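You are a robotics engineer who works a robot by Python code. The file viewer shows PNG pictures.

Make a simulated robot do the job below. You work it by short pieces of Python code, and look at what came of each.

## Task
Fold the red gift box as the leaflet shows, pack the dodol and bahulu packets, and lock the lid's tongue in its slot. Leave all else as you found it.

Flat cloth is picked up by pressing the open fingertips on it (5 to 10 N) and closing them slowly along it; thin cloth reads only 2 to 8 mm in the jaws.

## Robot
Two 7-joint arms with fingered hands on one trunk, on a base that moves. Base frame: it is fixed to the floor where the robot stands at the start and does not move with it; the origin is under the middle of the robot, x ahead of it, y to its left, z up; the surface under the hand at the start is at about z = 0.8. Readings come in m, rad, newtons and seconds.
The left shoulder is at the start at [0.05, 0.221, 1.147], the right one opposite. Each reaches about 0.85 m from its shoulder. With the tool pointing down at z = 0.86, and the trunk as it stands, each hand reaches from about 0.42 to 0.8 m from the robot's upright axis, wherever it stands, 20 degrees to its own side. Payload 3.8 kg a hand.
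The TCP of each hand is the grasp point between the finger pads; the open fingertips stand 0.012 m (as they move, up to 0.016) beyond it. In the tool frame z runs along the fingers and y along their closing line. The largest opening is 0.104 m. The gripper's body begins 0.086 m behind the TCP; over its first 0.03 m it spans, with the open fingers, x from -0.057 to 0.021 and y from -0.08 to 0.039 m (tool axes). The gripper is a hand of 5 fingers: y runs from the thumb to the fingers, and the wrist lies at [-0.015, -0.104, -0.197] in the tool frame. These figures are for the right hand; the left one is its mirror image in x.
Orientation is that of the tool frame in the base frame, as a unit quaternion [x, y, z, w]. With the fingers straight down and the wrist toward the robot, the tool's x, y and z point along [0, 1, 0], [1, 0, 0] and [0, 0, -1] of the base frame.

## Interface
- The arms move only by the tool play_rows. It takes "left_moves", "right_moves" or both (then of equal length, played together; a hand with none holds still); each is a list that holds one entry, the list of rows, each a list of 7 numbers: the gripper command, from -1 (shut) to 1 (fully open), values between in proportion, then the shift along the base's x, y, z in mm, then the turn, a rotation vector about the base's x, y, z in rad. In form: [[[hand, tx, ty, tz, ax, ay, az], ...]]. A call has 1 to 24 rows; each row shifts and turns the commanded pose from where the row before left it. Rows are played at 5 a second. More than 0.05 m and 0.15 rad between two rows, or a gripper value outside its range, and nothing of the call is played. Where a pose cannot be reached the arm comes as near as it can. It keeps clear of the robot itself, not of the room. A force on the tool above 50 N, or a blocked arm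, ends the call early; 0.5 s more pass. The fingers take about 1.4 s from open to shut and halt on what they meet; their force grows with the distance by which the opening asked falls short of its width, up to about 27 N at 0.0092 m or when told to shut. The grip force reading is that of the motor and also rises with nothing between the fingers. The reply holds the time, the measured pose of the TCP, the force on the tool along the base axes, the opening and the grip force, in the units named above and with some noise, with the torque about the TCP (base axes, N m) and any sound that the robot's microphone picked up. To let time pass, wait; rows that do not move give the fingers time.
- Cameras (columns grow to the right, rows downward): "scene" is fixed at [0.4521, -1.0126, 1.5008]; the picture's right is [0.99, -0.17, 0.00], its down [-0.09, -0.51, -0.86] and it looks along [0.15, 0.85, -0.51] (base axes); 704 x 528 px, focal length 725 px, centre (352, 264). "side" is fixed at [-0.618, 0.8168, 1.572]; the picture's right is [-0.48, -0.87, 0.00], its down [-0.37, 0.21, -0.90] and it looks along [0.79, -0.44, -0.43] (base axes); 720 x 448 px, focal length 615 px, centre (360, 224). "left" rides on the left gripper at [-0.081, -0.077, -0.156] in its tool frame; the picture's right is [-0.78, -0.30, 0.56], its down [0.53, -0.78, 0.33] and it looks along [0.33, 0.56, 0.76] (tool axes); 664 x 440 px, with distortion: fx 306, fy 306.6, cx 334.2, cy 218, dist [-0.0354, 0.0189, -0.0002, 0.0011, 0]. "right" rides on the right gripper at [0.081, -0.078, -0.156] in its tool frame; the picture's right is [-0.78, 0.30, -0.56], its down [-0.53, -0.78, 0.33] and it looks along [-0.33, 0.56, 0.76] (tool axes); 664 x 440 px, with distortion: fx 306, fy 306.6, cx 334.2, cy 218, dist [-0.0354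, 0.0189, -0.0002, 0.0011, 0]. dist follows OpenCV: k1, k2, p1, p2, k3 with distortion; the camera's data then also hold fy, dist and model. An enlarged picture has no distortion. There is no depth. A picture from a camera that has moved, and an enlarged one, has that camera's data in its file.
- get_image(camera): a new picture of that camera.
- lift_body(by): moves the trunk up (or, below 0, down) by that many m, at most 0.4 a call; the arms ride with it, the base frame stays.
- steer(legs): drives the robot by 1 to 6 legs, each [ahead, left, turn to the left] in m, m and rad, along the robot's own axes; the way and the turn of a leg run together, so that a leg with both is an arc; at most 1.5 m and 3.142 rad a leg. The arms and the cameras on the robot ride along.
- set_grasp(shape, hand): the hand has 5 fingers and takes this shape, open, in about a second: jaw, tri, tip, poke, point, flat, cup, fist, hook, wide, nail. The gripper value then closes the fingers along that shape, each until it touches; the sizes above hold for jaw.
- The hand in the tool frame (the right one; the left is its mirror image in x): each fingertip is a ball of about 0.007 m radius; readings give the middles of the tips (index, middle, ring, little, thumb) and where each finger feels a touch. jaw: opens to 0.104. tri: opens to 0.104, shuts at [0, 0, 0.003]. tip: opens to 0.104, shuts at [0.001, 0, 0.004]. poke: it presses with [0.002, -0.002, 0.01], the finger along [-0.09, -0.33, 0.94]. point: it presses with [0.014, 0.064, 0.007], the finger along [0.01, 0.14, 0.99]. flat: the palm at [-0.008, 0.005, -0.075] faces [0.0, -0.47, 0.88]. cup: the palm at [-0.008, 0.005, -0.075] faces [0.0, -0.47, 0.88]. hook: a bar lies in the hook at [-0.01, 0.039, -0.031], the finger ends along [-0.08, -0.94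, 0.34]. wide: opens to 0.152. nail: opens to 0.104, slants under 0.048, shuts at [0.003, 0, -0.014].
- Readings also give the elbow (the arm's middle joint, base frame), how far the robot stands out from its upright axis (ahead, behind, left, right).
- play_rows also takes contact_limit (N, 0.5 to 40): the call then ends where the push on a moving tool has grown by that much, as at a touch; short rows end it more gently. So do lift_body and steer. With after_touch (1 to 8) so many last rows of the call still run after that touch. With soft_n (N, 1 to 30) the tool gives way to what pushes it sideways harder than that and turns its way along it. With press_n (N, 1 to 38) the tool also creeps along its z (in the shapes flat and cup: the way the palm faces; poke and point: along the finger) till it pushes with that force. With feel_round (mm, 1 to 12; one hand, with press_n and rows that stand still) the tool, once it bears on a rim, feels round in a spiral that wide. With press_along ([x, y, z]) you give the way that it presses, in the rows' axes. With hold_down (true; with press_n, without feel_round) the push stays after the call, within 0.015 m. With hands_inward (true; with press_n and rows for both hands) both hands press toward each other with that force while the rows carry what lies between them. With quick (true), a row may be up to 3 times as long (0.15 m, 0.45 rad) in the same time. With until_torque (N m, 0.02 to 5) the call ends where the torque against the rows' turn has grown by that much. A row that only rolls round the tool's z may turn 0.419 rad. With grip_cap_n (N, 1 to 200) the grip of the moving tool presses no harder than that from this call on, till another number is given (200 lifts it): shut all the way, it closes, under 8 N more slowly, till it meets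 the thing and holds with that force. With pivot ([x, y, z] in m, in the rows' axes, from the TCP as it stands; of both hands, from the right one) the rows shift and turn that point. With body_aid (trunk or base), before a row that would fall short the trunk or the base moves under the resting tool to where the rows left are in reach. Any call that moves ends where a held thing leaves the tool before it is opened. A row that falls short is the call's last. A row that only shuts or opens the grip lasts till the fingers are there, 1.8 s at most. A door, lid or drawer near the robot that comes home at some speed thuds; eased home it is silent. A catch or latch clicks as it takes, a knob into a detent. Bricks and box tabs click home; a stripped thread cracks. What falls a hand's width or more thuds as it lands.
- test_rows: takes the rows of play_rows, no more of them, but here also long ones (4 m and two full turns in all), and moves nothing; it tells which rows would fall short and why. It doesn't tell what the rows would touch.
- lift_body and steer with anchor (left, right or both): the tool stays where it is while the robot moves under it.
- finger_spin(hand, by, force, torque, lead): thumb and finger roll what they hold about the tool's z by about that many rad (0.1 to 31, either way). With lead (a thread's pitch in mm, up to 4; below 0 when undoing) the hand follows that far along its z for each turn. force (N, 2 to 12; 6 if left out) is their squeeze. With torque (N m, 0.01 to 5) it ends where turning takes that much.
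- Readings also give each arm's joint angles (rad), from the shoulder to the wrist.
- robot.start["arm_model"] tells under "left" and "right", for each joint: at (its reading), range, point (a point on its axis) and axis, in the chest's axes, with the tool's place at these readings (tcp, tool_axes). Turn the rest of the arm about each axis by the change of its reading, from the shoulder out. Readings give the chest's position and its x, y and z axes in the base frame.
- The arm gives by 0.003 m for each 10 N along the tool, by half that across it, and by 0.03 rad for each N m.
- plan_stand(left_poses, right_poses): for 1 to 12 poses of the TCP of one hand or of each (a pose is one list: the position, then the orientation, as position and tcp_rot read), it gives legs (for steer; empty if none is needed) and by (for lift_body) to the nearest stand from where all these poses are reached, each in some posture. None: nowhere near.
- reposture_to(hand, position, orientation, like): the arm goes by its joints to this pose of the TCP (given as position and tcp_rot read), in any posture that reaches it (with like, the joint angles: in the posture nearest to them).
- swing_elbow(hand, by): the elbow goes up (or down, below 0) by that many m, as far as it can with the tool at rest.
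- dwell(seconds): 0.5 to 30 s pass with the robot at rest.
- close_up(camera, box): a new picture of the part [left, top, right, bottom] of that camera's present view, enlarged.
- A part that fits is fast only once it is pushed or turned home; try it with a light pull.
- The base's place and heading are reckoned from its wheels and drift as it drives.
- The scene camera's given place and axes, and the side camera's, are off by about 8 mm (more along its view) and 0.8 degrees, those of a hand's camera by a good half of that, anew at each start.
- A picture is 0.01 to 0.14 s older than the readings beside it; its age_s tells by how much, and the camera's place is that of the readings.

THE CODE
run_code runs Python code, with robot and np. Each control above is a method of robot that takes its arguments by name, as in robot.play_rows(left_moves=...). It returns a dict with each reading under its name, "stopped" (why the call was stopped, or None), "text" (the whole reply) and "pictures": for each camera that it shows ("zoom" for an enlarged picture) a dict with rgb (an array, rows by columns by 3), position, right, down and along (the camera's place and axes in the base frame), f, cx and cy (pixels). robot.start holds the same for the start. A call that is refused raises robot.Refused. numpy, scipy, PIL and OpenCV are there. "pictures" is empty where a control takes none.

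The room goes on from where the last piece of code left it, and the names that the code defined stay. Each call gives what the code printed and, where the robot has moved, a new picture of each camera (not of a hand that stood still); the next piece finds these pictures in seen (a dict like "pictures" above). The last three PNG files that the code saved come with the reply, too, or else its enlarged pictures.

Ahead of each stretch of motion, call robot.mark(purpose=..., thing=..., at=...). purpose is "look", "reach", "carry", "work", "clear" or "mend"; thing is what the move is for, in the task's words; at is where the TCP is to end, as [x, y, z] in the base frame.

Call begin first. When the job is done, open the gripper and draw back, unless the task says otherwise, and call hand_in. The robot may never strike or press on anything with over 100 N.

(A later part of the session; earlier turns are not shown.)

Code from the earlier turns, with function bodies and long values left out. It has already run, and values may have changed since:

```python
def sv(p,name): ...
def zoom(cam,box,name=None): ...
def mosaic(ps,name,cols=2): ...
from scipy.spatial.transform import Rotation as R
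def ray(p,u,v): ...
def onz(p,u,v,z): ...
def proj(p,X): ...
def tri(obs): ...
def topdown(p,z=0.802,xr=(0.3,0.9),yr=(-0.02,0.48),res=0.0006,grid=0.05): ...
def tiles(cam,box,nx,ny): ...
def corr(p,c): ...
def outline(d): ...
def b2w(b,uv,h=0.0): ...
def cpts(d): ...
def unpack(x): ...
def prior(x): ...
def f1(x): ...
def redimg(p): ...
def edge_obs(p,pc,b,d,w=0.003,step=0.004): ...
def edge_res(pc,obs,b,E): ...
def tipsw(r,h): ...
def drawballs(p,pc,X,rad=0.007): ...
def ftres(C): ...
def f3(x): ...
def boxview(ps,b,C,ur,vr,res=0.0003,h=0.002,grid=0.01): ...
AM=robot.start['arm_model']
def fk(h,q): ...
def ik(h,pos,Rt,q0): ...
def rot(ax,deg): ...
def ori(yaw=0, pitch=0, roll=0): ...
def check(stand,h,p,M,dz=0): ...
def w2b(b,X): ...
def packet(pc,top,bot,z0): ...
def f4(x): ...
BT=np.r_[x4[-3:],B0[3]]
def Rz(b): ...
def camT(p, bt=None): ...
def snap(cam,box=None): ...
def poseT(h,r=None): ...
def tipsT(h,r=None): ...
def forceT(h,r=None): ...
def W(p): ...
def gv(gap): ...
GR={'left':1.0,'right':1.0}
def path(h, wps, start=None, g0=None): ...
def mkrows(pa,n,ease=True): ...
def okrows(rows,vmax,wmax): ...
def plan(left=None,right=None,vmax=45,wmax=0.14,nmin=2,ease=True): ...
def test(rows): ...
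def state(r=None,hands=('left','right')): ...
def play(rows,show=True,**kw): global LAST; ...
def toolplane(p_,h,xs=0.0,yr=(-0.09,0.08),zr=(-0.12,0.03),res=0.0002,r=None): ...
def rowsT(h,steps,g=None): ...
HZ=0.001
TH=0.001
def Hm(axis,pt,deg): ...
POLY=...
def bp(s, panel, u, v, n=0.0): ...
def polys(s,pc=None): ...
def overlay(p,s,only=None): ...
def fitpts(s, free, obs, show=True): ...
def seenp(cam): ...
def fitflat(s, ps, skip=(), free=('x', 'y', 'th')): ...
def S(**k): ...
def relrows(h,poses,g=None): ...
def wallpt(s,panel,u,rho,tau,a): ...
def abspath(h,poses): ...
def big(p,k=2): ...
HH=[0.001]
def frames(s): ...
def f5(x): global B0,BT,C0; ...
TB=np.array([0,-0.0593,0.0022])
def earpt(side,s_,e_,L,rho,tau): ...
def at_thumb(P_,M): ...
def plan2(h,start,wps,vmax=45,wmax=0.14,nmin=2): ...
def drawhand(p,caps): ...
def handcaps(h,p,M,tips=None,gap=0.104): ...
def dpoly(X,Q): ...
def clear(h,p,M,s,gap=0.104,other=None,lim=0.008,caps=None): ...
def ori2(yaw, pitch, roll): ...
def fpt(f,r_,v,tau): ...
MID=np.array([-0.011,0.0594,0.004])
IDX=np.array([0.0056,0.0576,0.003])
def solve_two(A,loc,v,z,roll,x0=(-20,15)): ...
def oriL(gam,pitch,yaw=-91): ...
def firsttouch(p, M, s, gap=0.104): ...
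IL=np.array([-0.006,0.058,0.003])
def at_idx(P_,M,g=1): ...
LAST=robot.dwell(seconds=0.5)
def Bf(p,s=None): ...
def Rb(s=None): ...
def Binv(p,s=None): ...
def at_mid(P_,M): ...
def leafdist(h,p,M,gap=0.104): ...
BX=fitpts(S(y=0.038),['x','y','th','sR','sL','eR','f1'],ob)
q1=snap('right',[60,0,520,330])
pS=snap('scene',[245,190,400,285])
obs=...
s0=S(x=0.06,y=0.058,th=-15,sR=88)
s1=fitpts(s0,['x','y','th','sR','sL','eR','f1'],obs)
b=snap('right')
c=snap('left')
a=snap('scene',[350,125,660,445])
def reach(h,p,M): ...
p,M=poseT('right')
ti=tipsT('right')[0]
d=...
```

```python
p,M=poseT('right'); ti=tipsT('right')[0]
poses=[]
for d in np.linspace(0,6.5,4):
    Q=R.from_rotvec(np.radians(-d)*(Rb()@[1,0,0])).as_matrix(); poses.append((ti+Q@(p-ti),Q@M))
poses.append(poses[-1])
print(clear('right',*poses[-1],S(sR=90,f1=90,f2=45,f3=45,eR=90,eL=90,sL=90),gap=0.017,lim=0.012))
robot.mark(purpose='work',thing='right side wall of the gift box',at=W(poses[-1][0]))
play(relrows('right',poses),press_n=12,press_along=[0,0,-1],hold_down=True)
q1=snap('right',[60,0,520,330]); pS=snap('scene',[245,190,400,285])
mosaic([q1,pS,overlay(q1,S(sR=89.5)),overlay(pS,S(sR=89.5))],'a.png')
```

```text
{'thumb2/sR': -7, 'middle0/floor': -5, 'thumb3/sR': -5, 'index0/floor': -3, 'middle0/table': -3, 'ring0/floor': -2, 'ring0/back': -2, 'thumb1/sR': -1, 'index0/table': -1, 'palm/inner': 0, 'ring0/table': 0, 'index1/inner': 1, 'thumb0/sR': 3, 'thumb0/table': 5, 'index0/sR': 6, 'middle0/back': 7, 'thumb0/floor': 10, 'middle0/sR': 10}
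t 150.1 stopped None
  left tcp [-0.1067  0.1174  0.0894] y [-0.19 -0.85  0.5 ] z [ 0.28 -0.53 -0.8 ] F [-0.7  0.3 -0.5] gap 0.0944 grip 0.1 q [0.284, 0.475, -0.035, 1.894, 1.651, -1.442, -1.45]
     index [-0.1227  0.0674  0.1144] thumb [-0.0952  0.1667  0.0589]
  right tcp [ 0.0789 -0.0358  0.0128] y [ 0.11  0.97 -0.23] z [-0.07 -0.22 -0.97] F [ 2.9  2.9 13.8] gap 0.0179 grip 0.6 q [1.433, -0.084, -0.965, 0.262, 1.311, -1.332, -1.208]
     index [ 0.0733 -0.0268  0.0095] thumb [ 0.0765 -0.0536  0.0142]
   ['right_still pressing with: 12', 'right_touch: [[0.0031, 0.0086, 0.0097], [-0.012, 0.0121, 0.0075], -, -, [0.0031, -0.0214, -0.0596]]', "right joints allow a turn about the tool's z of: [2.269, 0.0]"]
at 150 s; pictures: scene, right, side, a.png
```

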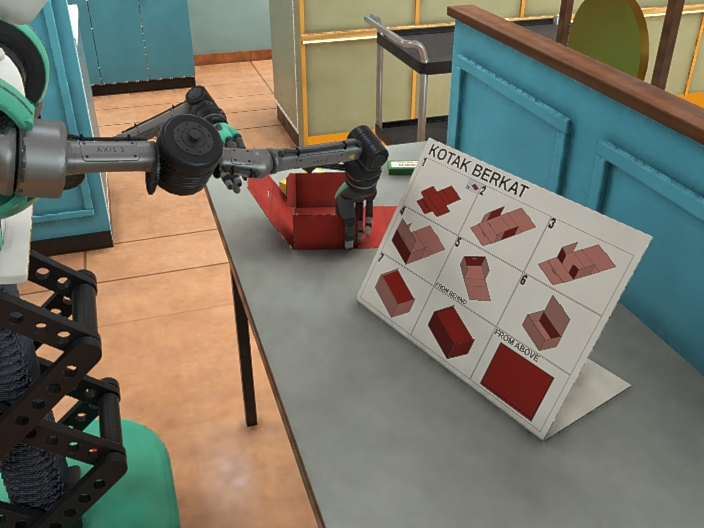

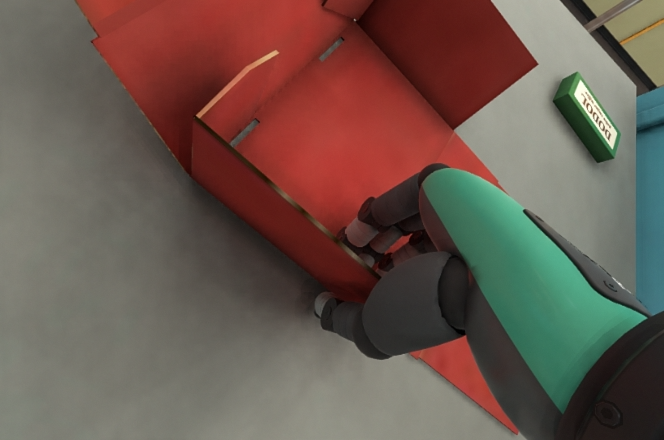

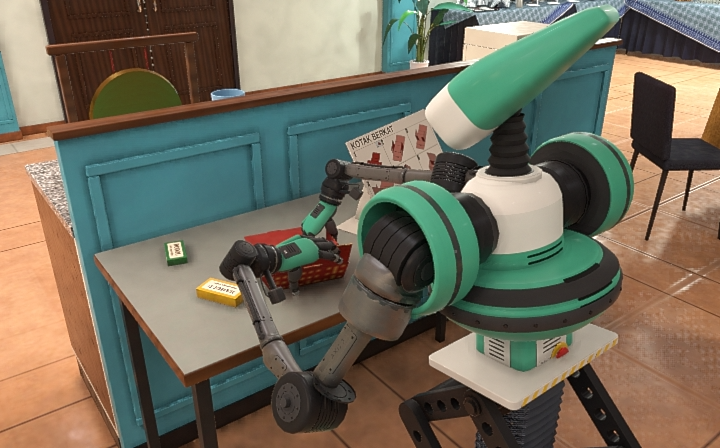

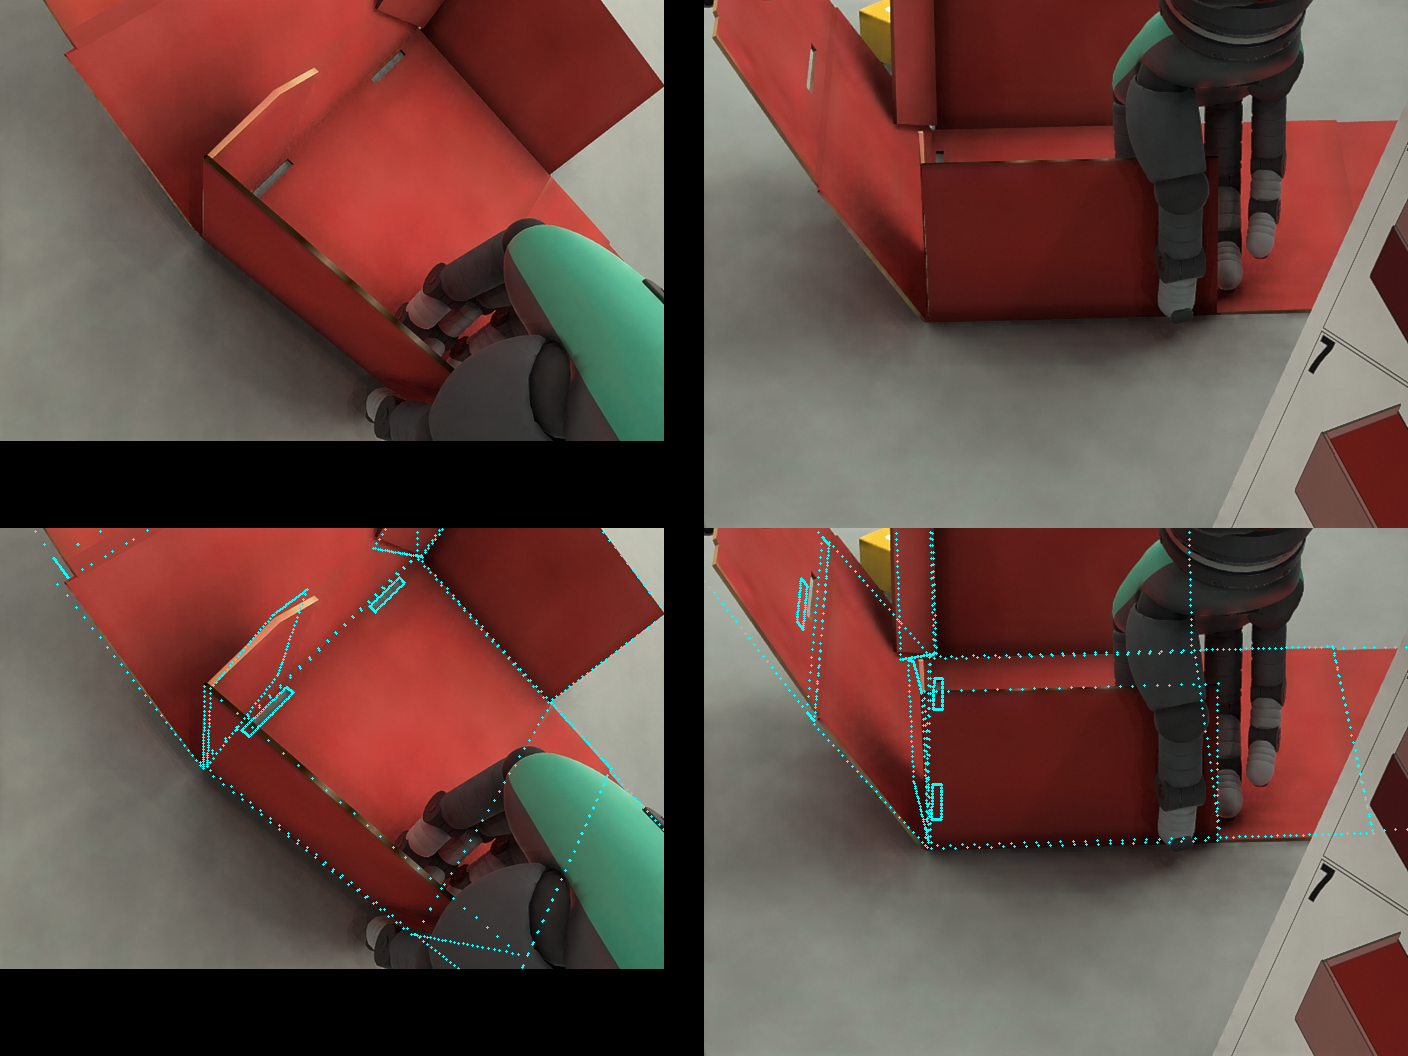

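```python
obs=[(q1,'sL',62.5,166.2,663,86),(q1,'sL',62.5,90.5,551,175),(q1,'sR',-60,-166.2,205,157),(q1,'eR',-114.9,-152.9,316,70),(q1,'floor',-56,-36,293,163),(q1,'floor',-56,67.5,405,54),(q1,'front',-138,-91.5,65,55),(q1,'front',-62.5,-91.5,201,236),
(pS,'sR',-60,-166.2,219,164),(pS,'front',-62.5,-91.5,223,322),(pS,'sR',62.5,-166.2,513,157),(pS,'sR',62.5,-90.5,513,313),(pS,'inner',-217.2,-85.5,10,37),(pS,'front',-138,-91.5,114,190)]
s1=fitpts(S(sR=89),['x','y','th','sR','sL','eR','f1','f2'],obs); BX.update(s1)
def OL(gam,pitch,yaw=-90): return Rb()@oriL(gam,pitch,yaw)
def LP(pt,tool,gam,pitch,yaw=-90,gap=0.104):
    M=OL(gam,pitch,yaw); t=np.array(tool,float).copy(); t[1]-=np.sign(t[1])*(0.104-gap)/2
    return (Bf(pt)-M@t,M,gv(gap))
def forcedL(p,M,gap=0.104,s=None):
    s=s or S(f1=90,eL=90,eR=90)
    cs=[c for c in handcaps('left',p,M,gap=gap) if c[0].startswith('thumb')]; X=np.array([c[1] for c in cs]); rr=np.array([c[2] for c in cs])
    for a in np.arange(100,59,-1):
        t=dict(s); t.update(sL=a); dd=dpoly(X,polys(t)['sL'])-0.001-rr
        if dd.min()<0: return a,cs[int(dd.argmin())][0]
    return None
def rep(k,s=None):
    p,M,g=k; gap=(g+1)/2*0.104; cs=handcaps('left',p,M,gap=gap)
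    s=s or S(f1=90,eL=90,eR=90)
    tp=lambda t:(Binv(p+M@(np.array(t)-[0,np.sign(t[1])*(0.104-gap)/2,0]))*1000).round(0)
    ft=firsttouch(p,M,s,gap); s2=dict(s); s2.update(f2=ft[0]/2,f3=ft[0]/2); fl=forcedL(p,M,gap,s2)
    if fl: s2['sL']=fl[0]
    print('thumb',tp(TB),'idx',tp(IL),'ring',tp([0.028,0.06,0]),'tau',ft,'sL',fl,clear('left',p,M,s2,gap,other=handcaps('right',*poseT('right'),gap=0.018),lim=0.004))
for k in [LP([-0.075,0.138,0.04],TB,35,20),LP([-0.045,0.138,0.05],TB,35,20),LP([-0.045,0.1,0.05],TB,35,20),LP([-0.04,0.1,0.048],TB,18,19),LP([-0.035,0.1,0.05],TB,3,18),LP([-0.033,0.1,0.044],TB,0,18)]: rep(k)
print(clear('right',*poseT('right'),S(f1=90,f2=45,f3=45,eR=90,eL=90,sL=90),gap=0.018,lim=0.012))
print([Binv(t).round(4) for t in tipsT('right')])
```

```text
{'x': 0.0633, 'y': 0.0584, 'th': -15.9581, 'sR': 89.1301, 'sL': 60.2635, 'eR': 86.6249, 'f1': 55.7545, 'f2': 2.9591} res mm [ 0.4 -0.8 -1.2  0.5 -0.4  0.   0.2 -0.3  0.3  0.6  0.4  0.7  0.2  0.2
 -0.4 -0.1  0.1 -0.3 -0.2 -1.4  0.1 -0.2 -0.4 -0.1 -0.  -0.   0.2  0.6]
thumb [-75. 138.  40.] idx [-102.   28.   69.] ring [-77.  27.  91.] tau (0, None) sL None {}
thumb [-45. 138.  50.] idx [-72.  28.  79.] ring [-47.  27. 101.] tau (78, 'middle0') sL None {'middle0/strip': 0, 'middle0/inner': 0, 'thumb1/sL': 2, 'thumb0/sL': 2, 'index0/front': 3, 'index0/strip': 3, 'thumb1/eL': 3, 'thumb0/eL': 3}
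thumb [-45. 100.  50.] idx [-72. -10.  79.] ring [-47. -11. 101.] tau (78, 'middle0') sL (np.int64(89), 'thumb1') {'thumb1/front': 0, 'middle0/strip': 0, 'middle0/inner': 0, 'thumb1/sL': 0, 'thumb0/sL': 0, 'thumb1/eL': 0, 'thumb0/eL': 0, 'thumb0/front': 1, 'index0/front': 3, 'index0/strip': 3, 'thumb1/strip': 3}
thumb [-40. 100.  48.] idx [-57. -11.  82.] ring [-26. -12.  96.] tau (180, 'index0') sL (np.int64(89), 'thumb1') {'index0/strip': -2, 'index0/inner': -2, 'thumb1/sL': -1, 'index0/front': 0, 'thumb0/sL': 0, 'thumb1/eL': 3}
thumb [-35. 100.  50.] idx [-43. -12.  85.] ring [ -9. -13.  90.] tau (96, 'index0') sL (np.int64(89), 'thumb1') {'thumb1/sL': -1, 'thumb0/sL': -1, 'index0/inner': 0, 'middle0/inner': 2, 'thumb1/inner': 3}
thumb [-33. 100.  44.] idx [-39. -12.  79.] ring [ -5. -13.  83.] tau (111, 'index0') sL (np.int64(90), 'thumb1') {'index0/inner': 0, 'thumb1/sL': 0, 'thumb0/sL': 1, 'thumb1/inner': 3}
{'thumb2/sR': -10, 'thumb1/sR': -5, 'thumb3/sR': -5, 'middle0/floor': -4, 'middle0/table': -2, 'index0/floor': -1, 'index1/inner': -1, 'ring0/back': -1, 'ring0/floor': 0, 'palm/inner': 0, 'thumb0/sR': 0, 'index0/table': 1, 'ring0/table': 1, 'thumb0/table': 7, 'middle0/back': 8, 'thumb0/floor': 10, 'index0/sR': 10}
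[array([ 0.033 , -0.0792,  0.0095]), array([ 0.0496, -0.0745,  0.0085]), array([ 0.0677, -0.0725,  0.009 ]), array([ 0.0803, -0.0668,  0.0204]), array([ 0.0435, -0.1041,  0.0142])]
at 150 s; pictures: none, as the robot has not moved
```

```python
qr=snap('right')
s1=fitpts(BX,['sL'],[(qr,'sL',62.5,166.2,538,64)]); BX.update(s1)
s9=S(f1=90,f2=45,f3=45,eR=90,eL=90)
pz=snap('scene',[300,160,410,255]); cs=handcaps('right',*poseT('right'),gap=0.018)
pd=snap('side',[290,190,370,270])
mosaic([overlay(pz,s9,only=['inner','front']),drawhand(pz,cs),overlay(qr,s9,only=['inner','front']),drawhand(qr,cs)],'a.png')
```

```text
{'sL': 66.8451} res mm [ 1.8 -1. ]
at 153 s; pictures: a.png
```

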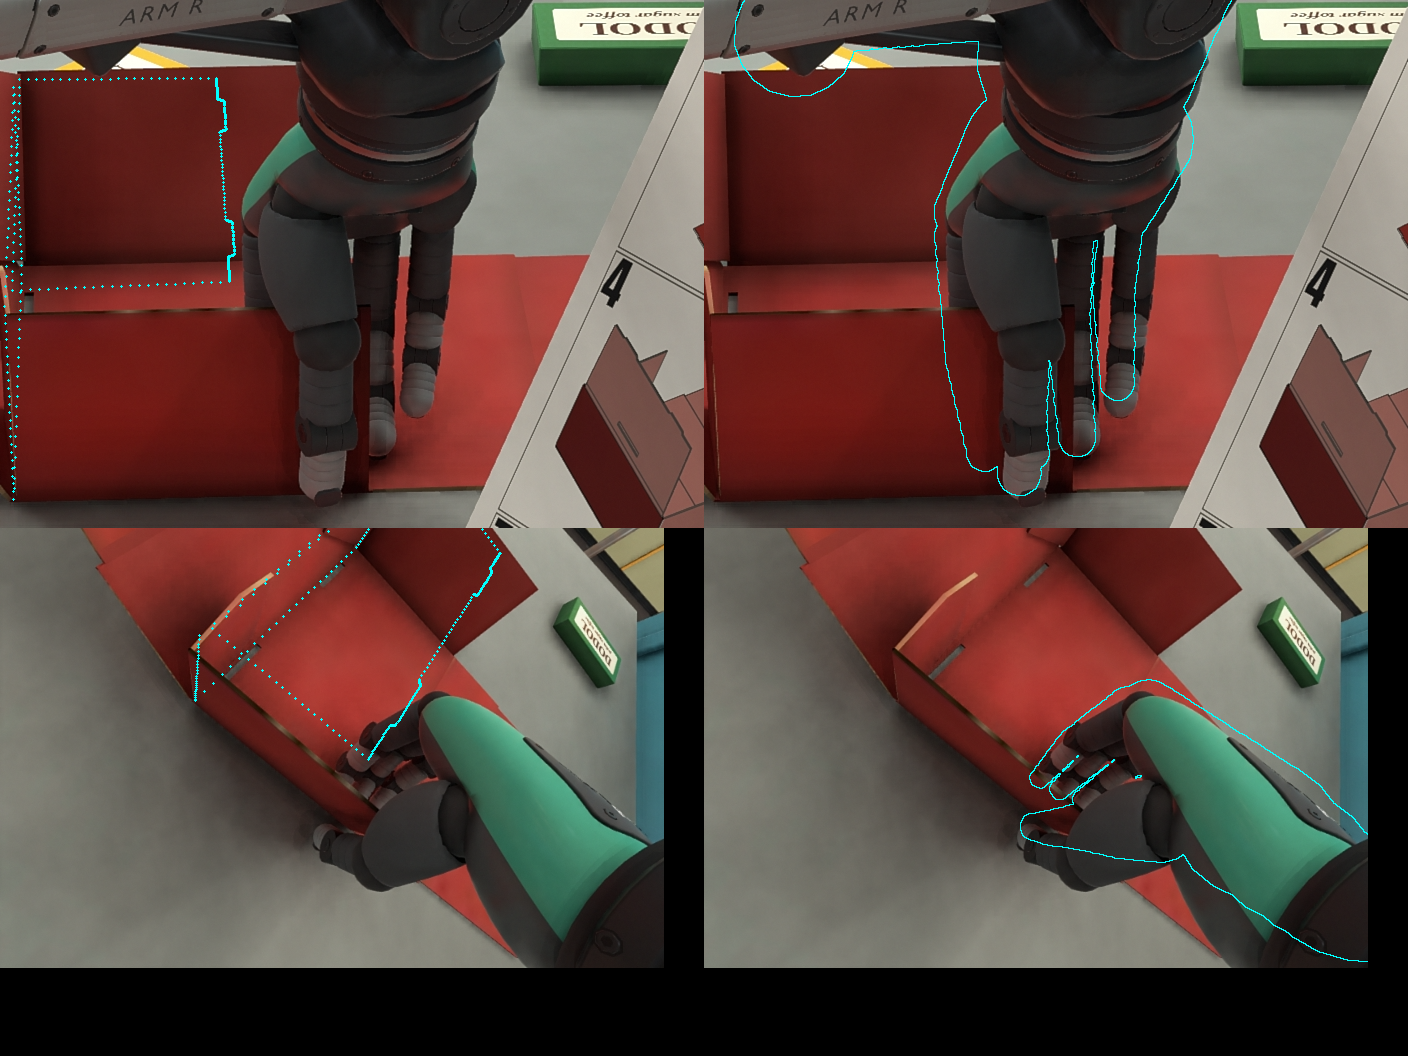

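```python
from scipy.optimize import brentq
def flap_pose(tau,d,gam,pitch,yaw=-90,gap=0.104,thumb_v=None,idx_v=None,f1=90,push=0.0):
    s=S(f1=f1,f2=tau/2,f3=tau/2,eL=90,eR=90,sL=90); M=OL(gam,pitch,yaw); t=np.array(IL,float)-[0,(0.104-gap)/2,0]; tb=TB+[0,(0.104-gap)/2,0]
    Q=polys(s)['inner']
    def pose(n):
        c=Binv(bp(s,'inner',-143-d,0,-n)); 
        c[1]=idx_v if idx_v is not None else thumb_v+(Rb().T@M@(t-tb))[1]
        return Bf(c)-M@t
    def f(n):
        cs=[c for c in handcaps('left',pose(n),M,gap=gap) if c[0][:3] in('ind','mid','rin','lit')]; X=np.array([c[1] for c in cs]); rr=np.array([c[2] for c in cs])
        T=frames(s)['inner']; loc=(np.linalg.inv(T)@np.c_[X,np.ones(len(X))].T).T
        ok=(loc[:,0]<-0.140)&(loc[:,0]>-0.222)
        return ((HZ-loc[ok,2])-0.001-rr[ok]).min()+push
    n=brentq(f,-5,60)
    return (pose(n),M,gv(gap))
sched=[(45,8,42,27),(55,12,34,25),(65,16,25,23),(75,20,15,21),(85,23,6,20),(95,26,2,19),(105,29,1,18),(112,31,0,18)]
KC=[flap_pose(t,d,g,pi,thumb_v=0.0995) for t,d,g,pi in sched]
for k in KC: rep(k)
```

```text
thumb [-21.  99.  58.] idx [-61.  -5.  93.] ring [-38.  -6. 118.] tau (42, 'middle0') sL (np.int64(89), 'thumb0') {'middle0/inner': -1, 'thumb0/sL': 0, 'index0/inner': 1, 'ring0/inner': 1, 'thumb1/sL': 2}
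thumb [-23. 100.  57.] idx [-55.  -7.  94.] ring [-29.  -8. 116.] tau (54, 'middle0') sL (np.int64(89), 'thumb0') {'middle0/inner': -1, 'thumb0/sL': 0, 'index0/inner': 1, 'thumb1/sL': 1, 'ring0/inner': 3}
thumb [-24. 100.  56.] idx [-49.  -9.  95.] ring [-19.  -9. 112.] tau (63, 'middle0') sL (np.int64(89), 'thumb0') {'middle0/inner': -1, 'index0/inner': 0, 'thumb0/sL': 0, 'thumb1/sL': 1, 'ring0/inner': 2}
thumb [-26. 100.  55.] idx [-42. -10.  93.] ring [-10. -11. 106.] tau (75, 'middle0') sL (np.int64(89), 'thumb0') {'middle0/inner': 0, 'thumb1/sL': 0, 'thumb0/sL': 0, 'index0/inner': 1, 'ring0/inner': 4}
thumb [-27.  99.  51.] idx [-37. -11.  90.] ring [ -3. -12.  97.] tau (84, 'middle0') sL (np.int64(89), 'thumb1') {'middle0/inner': -1, 'thumb1/sL': -1, 'index0/inner': 0, 'thumb0/sL': 0, 'ring0/inner': 3, 'thumb1/inner': 4}
thumb [-25. 100.  48.] idx [-32. -12.  85.] ring [  2. -13.  89.] tau (93, 'index0') sL (np.int64(89), 'thumb1') {'index0/inner': -1, 'thumb1/sL': -1, 'thumb0/sL': -1, 'middle0/inner': 0, 'thumb1/inner': 3}
thumb [-22. 100.  44.] idx [-29. -12.  79.] ring [  5. -13.  83.] tau (102, 'index0') sL (np.int64(90), 'thumb1') {'index0/inner': -2, 'thumb1/sL': -1, 'thumb0/sL': 0, 'middle0/inner': 1, 'thumb1/inner': 3}
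thumb [-21. 100.  39.] idx [-27. -12.  74.] ring [  7. -13.  78.] tau (111, 'index0') sL (np.int64(90), 'thumb1') {'index0/inner': -1, 'thumb1/sL': -1, 'thumb0/sL': 0, 'thumb1/inner': 3}
at 153 s; pictures: none, as the robot has not moved
```

```python
P=[LP([-0.150,0.122,0.046],TB,38,28,-86),LP([-0.085,0.137,0.044],TB,42,27),LP([-0.044,0.135,0.049],TB,42,27),LP([-0.036,0.0997,0.052],TB,42,27)]
print(clear('left',*P[0][:2],BX,other=handcaps('right',*poseT('right'),gap=0.018)))
print(clear('left',*P[1][:2],S(f1=80,f2=8,f3=8,eL=80),other=handcaps('right',*poseT('right'),gap=0.018)))
for k in P[2:]: rep(k)
rows=plan(left=P,vmax=22,wmax=0.1); test(rows)
```

```text
{'little0/inner': 4}
{}
thumb [-44. 135.  49.] idx [-84.  30.  84.] ring [-61.  30. 109.] tau (15, 'ring0') sL None {'ring0/inner': -1}
thumb [-36. 100.  52.] idx [-76.  -5.  87.] ring [-53.  -6. 112.] tau (27, 'ring0') sL (np.int64(89), 'thumb0') {'ring0/inner': -1, 'thumb0/sL': 0, 'middle0/inner': 1, 'thumb1/sL': 2, 'thumb1/eL': 3}
17 rows: every row is in reach
left fingertips at the last pose, as now bent (base frame): [[0.555, 0.29, 0.89], [0.568, 0.287, 0.9], [0.578, 0.286, 0.915], [0.58, 0.297, 0.936], [0.608, 0.389, 0.855]]
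at 155 s; pictures: scene, right, side
```

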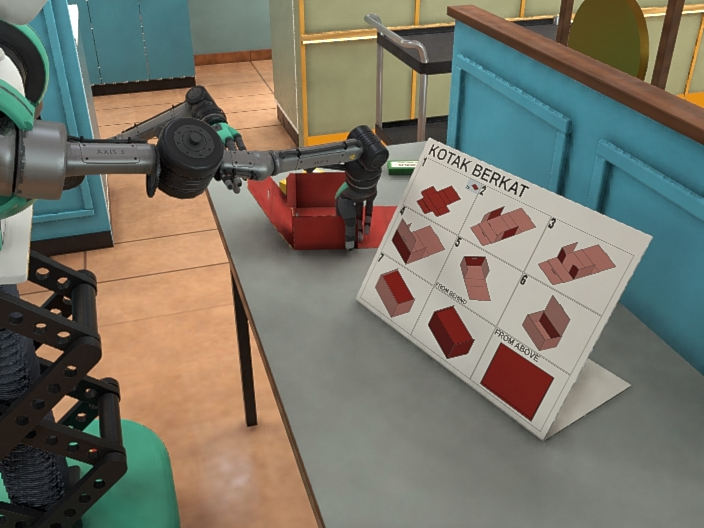

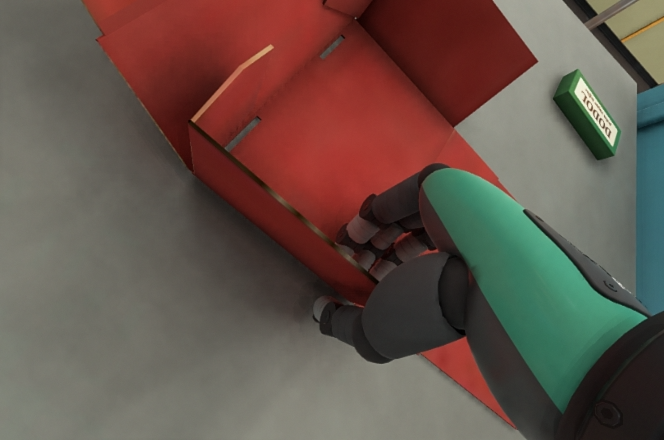

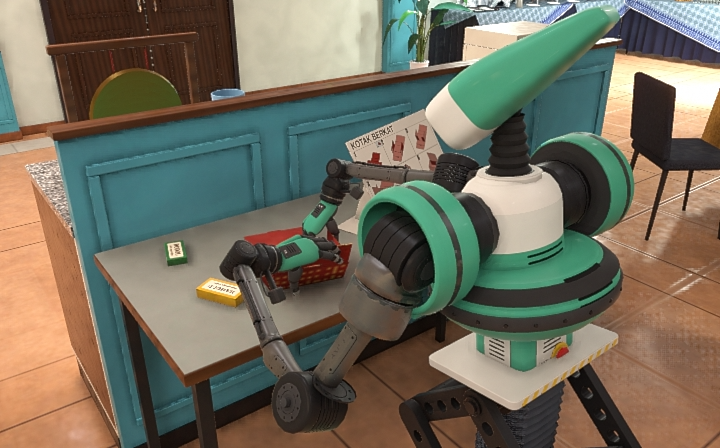

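```python
robot.mark(purpose='work',thing='front wall and left wall of the gift box',at=W(P[-1][0]))
play(rows)
q1=snap('right'); pS=snap('scene',[235,130,410,262]); ql=snap('left')
s9=S(f1=90,f2=14,f3=14,eR=90,eL=90,sL=89)
mosaic([overlay(q1,s9),overlay(pS,s9),overlay(ql,s9),pS],'a.png')
print([Binv(t).round(4) for t in tipsT('left')])
```

```text
t 158.8 stopped None
  left tcp [0.0181 0.1255 0.0759] y [-0.57 -0.74  0.35] z [ 0.42 -0.63 -0.66] F [-13.1  14.9   2.7] gap 0.0946 grip 0.0 q [0.754, 0.356, -0.175, 1.204, 1.651, -1.62, -2.15]
     index [-0.0181  0.0824  0.0905] thumb [0.0535 0.1692 0.0546]
  right tcp [ 0.079  -0.0442  0.0144] y [ 0.12  0.97 -0.21] z [-0.08 -0.2  -0.98] F [  9.7 -13.6  13.1] gap 0.0183 grip 0.1 q [1.428, -0.061, -0.951, 0.276, 1.319, -1.344, -1.216]
     index [ 0.0746 -0.0342  0.0099] thumb [ 0.0777 -0.0655  0.0159]
   ['left_touch: [-, -, [0.0224, 0.0626, -0.0006], [0.0438, 0.0416, -0.0523], [0.0028, -0.0536, 0.0028]]', 'right_still pressing with: 12', 'right_touch: [[0.0007, 0.0109, 0.0115], [-0.0133, 0.0116, 0.0096], -, -, [0.0022, -0.0263, -0.0568]]', "left joints allow a turn about the tool's z of: [1.396, -2.269]"]
[array([-0.0849,  0.0007,  0.0905]), array([-0.0744, -0.0019,  0.1008]), array([-0.0702, -0.0034,  0.113 ]), array([-0.0585,  0.0095,  0.1398]), array([-0.0399,  0.1039,  0.0546])]
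at 159 s; pictures: scene, right, left, side, a.png
```

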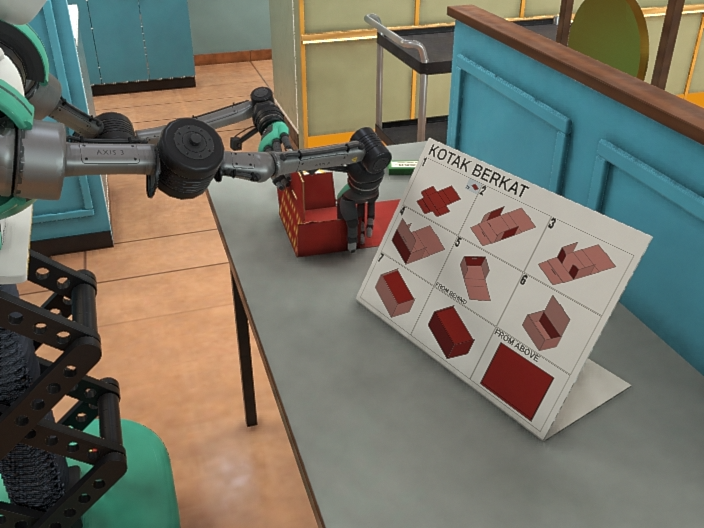

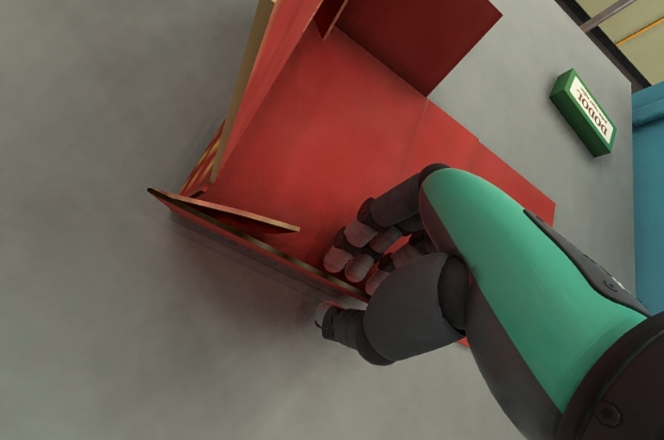

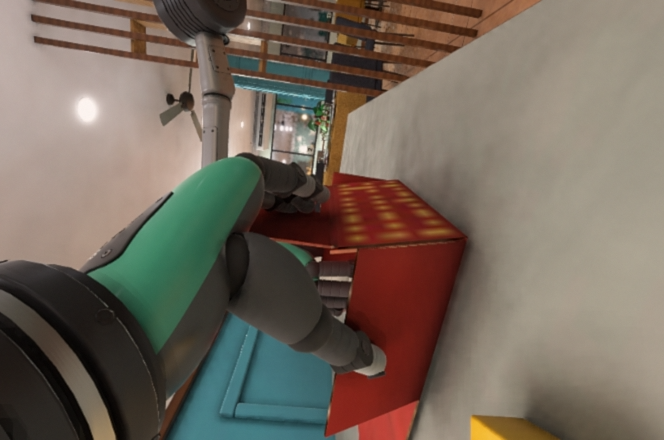

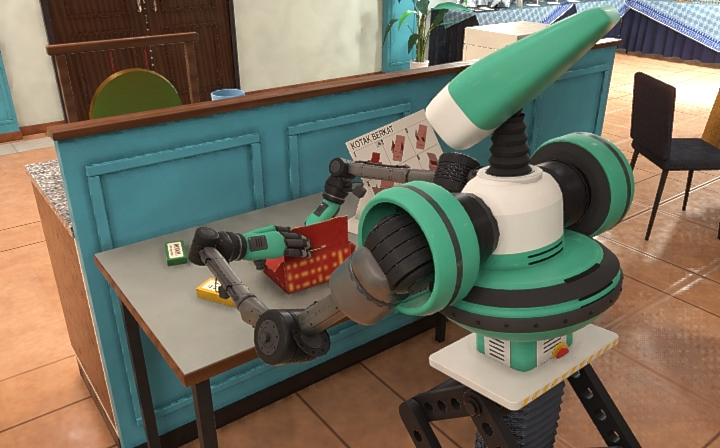

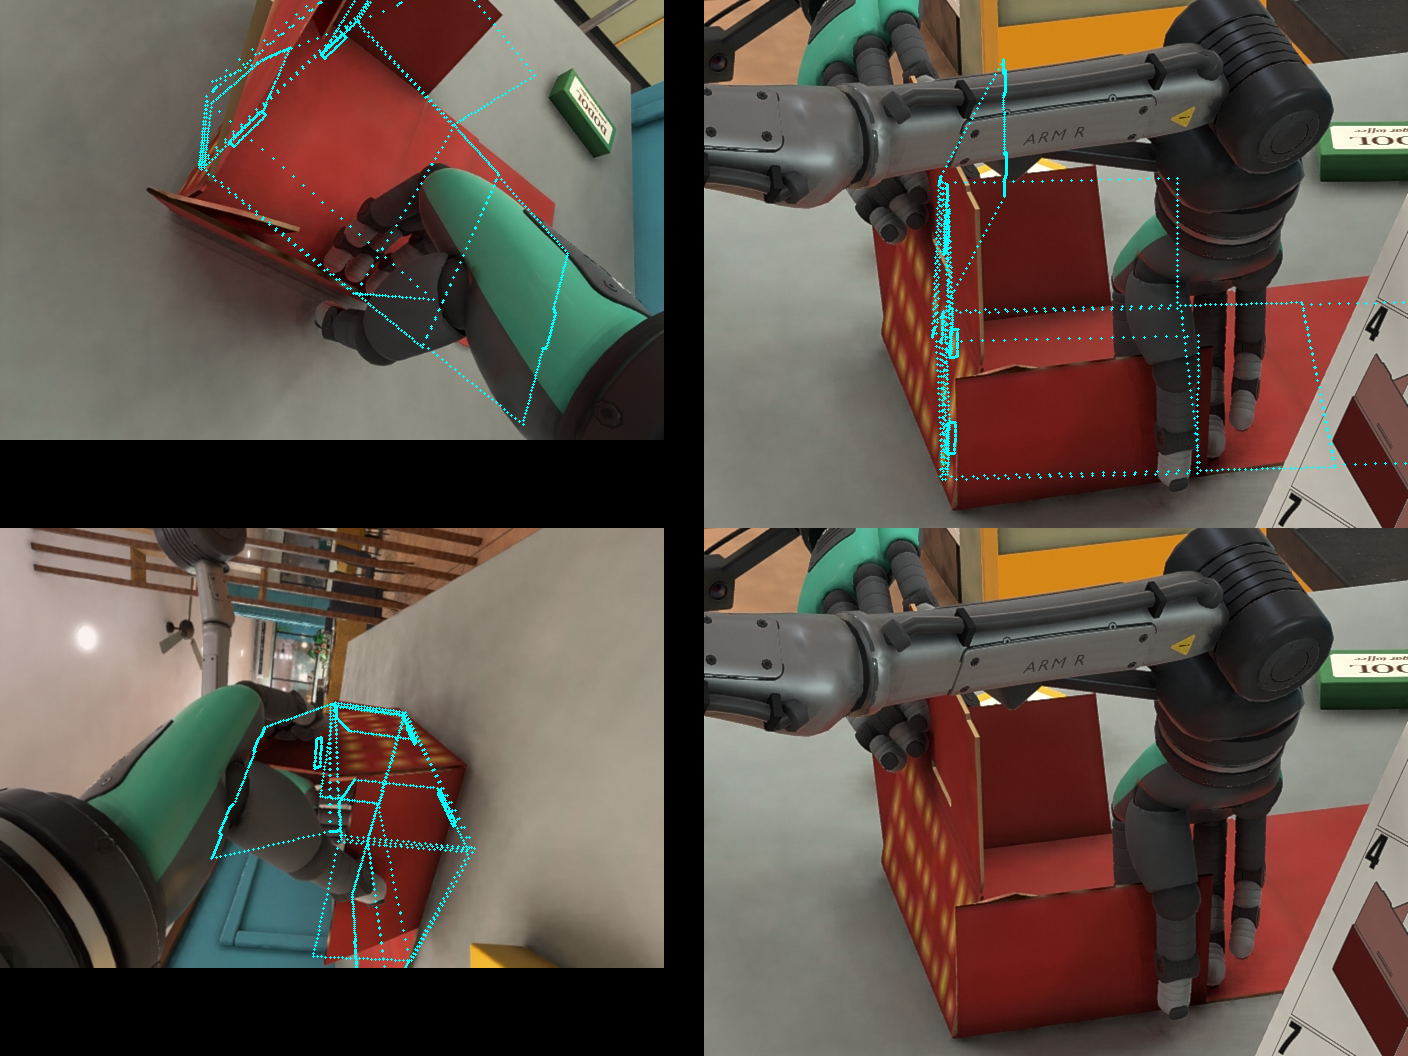

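```python
print(LAST['left_fingertips'],LAST['right_fingertips'])
q1=snap('right',[120,0,450,330]); ql=snap('left',[220,140,500,440]); pS=snap('scene',[250,140,390,265]); pd=snap('side',[250,205,370,300])
mosaic([q1,ql,pS,pd],'a.png')
```

```text
[[-0.0058, 0.0578, 0.0023], [0.0089, 0.06, 0.0028], [0.0203, 0.0641, -0.0021], [0.0465, 0.058, -0.0193], [0.0007, -0.0602, 0.0014]] [[0.0054, 0.0102, 0.0027], [-0.0102, 0.0112, 0.0034], [-0.027, 0.0094, -0.0004], [-0.0415, 0.0109, -0.0122], [-0.0014, -0.0211, 0.0029]]
at 162 s; pictures: a.png
```

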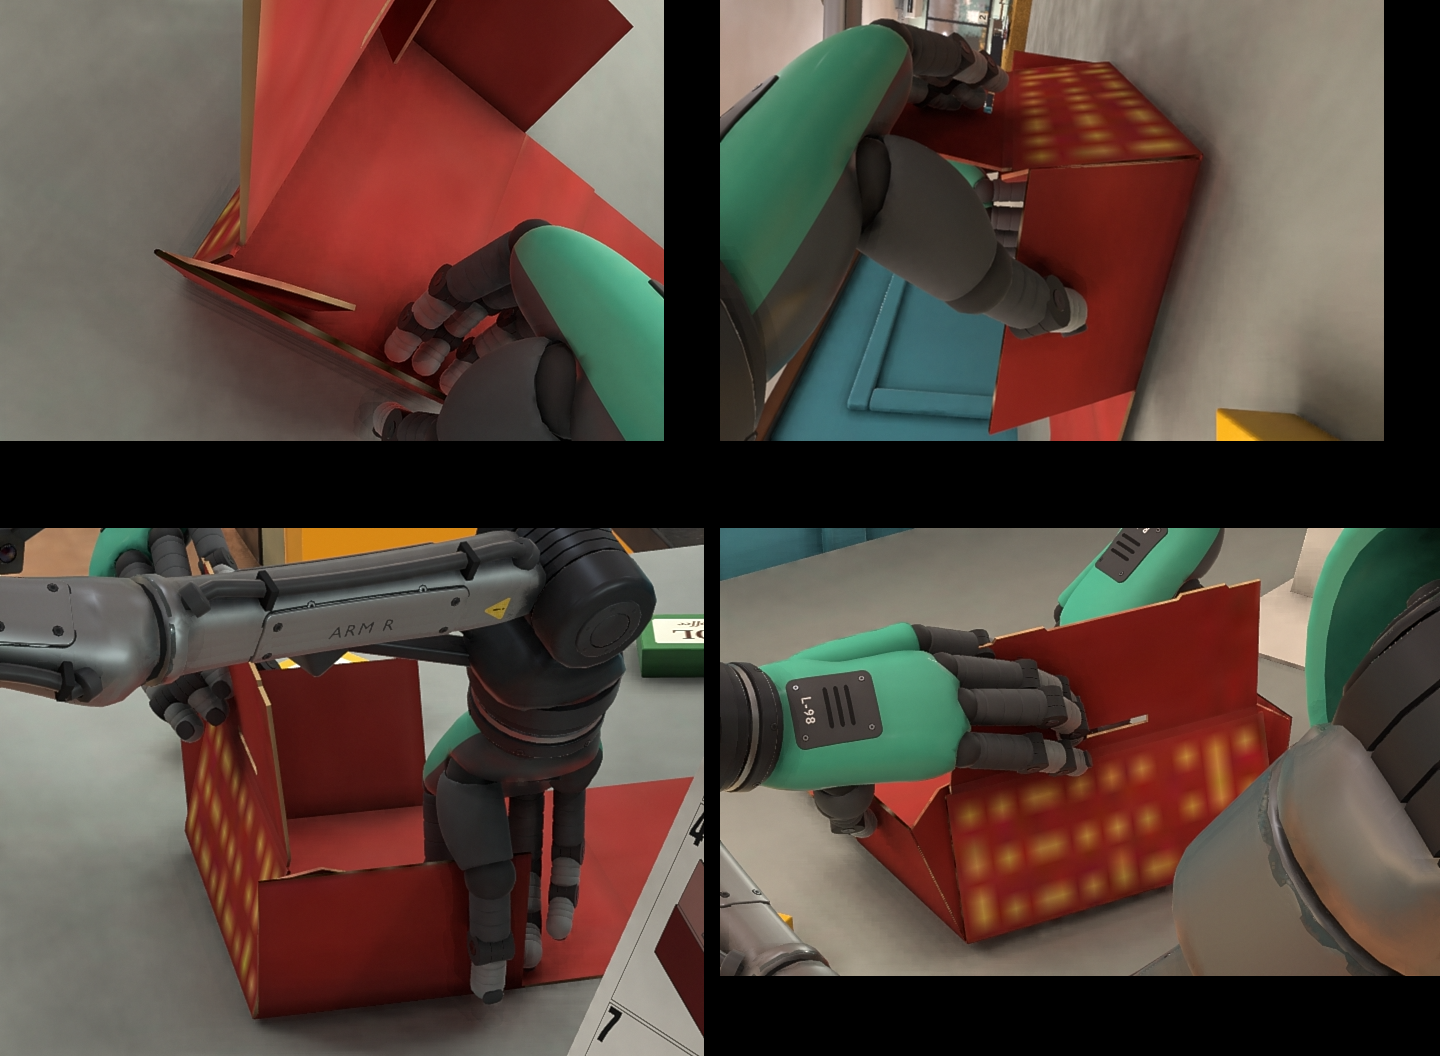

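```python
obs=[(q1,'sR',-60,-166.2,155,252),(q1,'eR',-114.9,-152.9,355,308),(q1,'sL',62.5,166.2,633,27),(q1,'sL',62.5,90.5,526,133),(q1,'eL',-114.9,93,398,63),
(ql,'front',-62.5,91.5,482,156),(ql,'sL',-60,166.2,309,170),(ql,'sL',62.5,166.2,270,433),(ql,'sL',62.5,90.5,415,392),(ql,'front',-62.5,-91.5,390,64),(ql,'sR',-60,-166.2,293,52),(ql,'front',-138,91.5,300,169),
(pS,'front',-62.5,-91.5,257,490),(pS,'sR',-60,-166.2,259,353),(pS,'sR',62.5,-166.2,529,326),(pS,'sR',62.5,-90.5,522,456),(pS,'front',-138,-91.5,290,345),(pS,'inner',-217.2,-85.5,268,170),(pS,'front',-62.5,91.5,186,305),
(pd,'front',-62.5,91.5,248,414),(pd,'inner',-217.2,-85.5,540,52),(pd,'front',-138,91.5,228,270),(pd,'front',-138,-91.5,535,182)]
s1=fitpts(S(th=0,x=0.05,y=0.04,f1=100,f2=-10,f3=-10,eR=160,eL=110,sR=80,sL=80),['x','y','th','z','rx','ry','sR','sL','eR','eL','f1','f2'],obs)
mosaic([overlay(x,s1) for x in(q1,ql,pS,pd)],'a.png')
print([Binv(t,s1).round(4) for t in tipsT('left')]); print([Binv(t,s1).round(4) for t in tipsT('right')])
print(clear('left',*poseT('left'),s1))
```

```text
{'x': 0.0473, 'y': 0.0472, 'th': -4.1498, 'z': 0.0042, 'rx': 1.6557, 'ry': 0.0597, 'sR': 82.4221, 'sL': 67.8996, 'eR': 165.8508, 'eL': 123.8949, 'f1': 103.551, 'f2': -8.0681} res mm [ 0.6  0.9  0.6  0.1 -0.5 -0.6 -1.1  0.6 -0.7  1.6 -0.4 -0.4  1.3  0.6
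 -0.6  0.2 -0.9 -1.3 -2.  -0.6  0.5  0.6 -2.1  1.1 -1.3 -0.6  0.9  0.6
  0.9 -1.8  0.2 -0.6 -0.7 -1.2  0.2  2.8 -1.2 -1.6 -0.9  1.2 -1.1  0.7
 -1.3  0.4  2.4  1.8]
[array([-0.0678,  0.0303,  0.0905]), array([-0.0581,  0.0257,  0.1008]), array([-0.0542,  0.0233,  0.113 ]), array([-0.0401,  0.0336,  0.1398]), array([-0.0026,  0.1221,  0.0546])]
[array([ 0.0332, -0.0792,  0.0099]), array([ 0.0487, -0.0793,  0.0082]), array([ 0.0656, -0.0813,  0.0114]), array([ 0.0809, -0.0782,  0.0218]), array([ 0.0385, -0.1102,  0.0159])]
{'little0/inner': -8, 'little1/inner': -8, 'ring0/inner': -7, 'ring1/inner': 2, 'middle0/inner': 3, 'thumb1/sL': 4, 'thumb0/sL': 4, 'palm/inner': 5}
at 162 s; pictures: a.png
```

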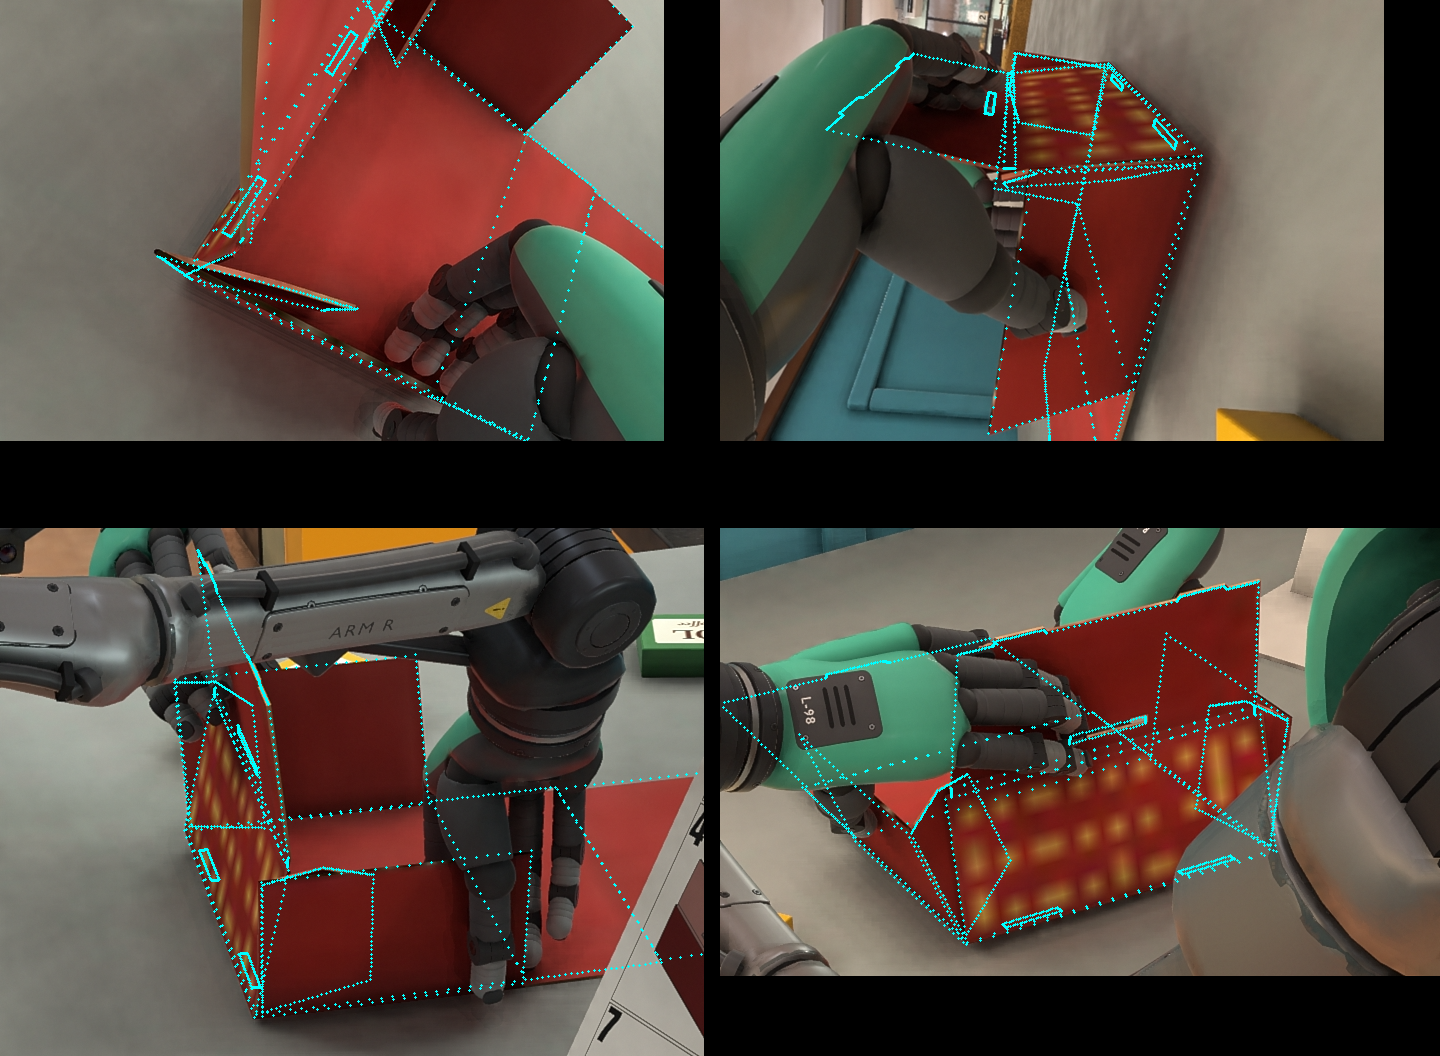

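```python
BXold=dict(BX); BX.update(s1)
p,M=poseT('left'); print(P[-1][0]-p)
A=(p+[-0.004,0.011,0.004],M,1); B=(p+[-0.002,0.026,0.036],M,1)
rows=plan2('left',P[-1][:2],[A,B],vmax=12)
robot.mark(purpose='mend',thing='inner flap of the gift box',at=W(B[0]))
play(rows)
q1=snap('right',[120,0,520,330]); ql=snap('left',[220,140,500,440]); pS=snap('scene',[250,140,390,265]); pd=snap('side',[250,205,370,300])
mosaic([q1,ql,pS,pd],'a.png')
```

```text
[ 0.0052 -0.0058 -0.0024]
t 164.4 stopped None
  left tcp [0.0163 0.1498 0.112 ] y [-0.57 -0.74  0.34] z [ 0.42 -0.63 -0.66] F [-0.4  0.3 -0.7] gap 0.1007 grip 0.0 q [0.78, 0.405, -0.136, 1.25, 1.688, -1.679, -2.084]
     index [-0.02    0.1067  0.1264] thumb [0.0513 0.1914 0.0905]
  right tcp [ 0.0781 -0.0358  0.0142] y [ 0.12  0.97 -0.23] z [-0.07 -0.22 -0.97] F [ 2.6  1.6 11.9] gap 0.0137 grip 0.6 q [1.421, -0.061, -0.967, 0.316, 1.302, -1.34, -1.176]
     index [ 0.0728 -0.0251  0.0093] thumb [ 0.076  -0.052   0.0149]
   ['right_still pressing with: 12', 'right_touch: [[0.0031, 0.0105, 0.0105], [-0.0148, 0.0094, 0.0106], -, -, [-0.0003, -0.0232, -0.0581]]', "left joints allow a turn about the tool's z of: [1.222, -2.967]"]
at 164 s; pictures: scene, right, left, side, a.png
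```

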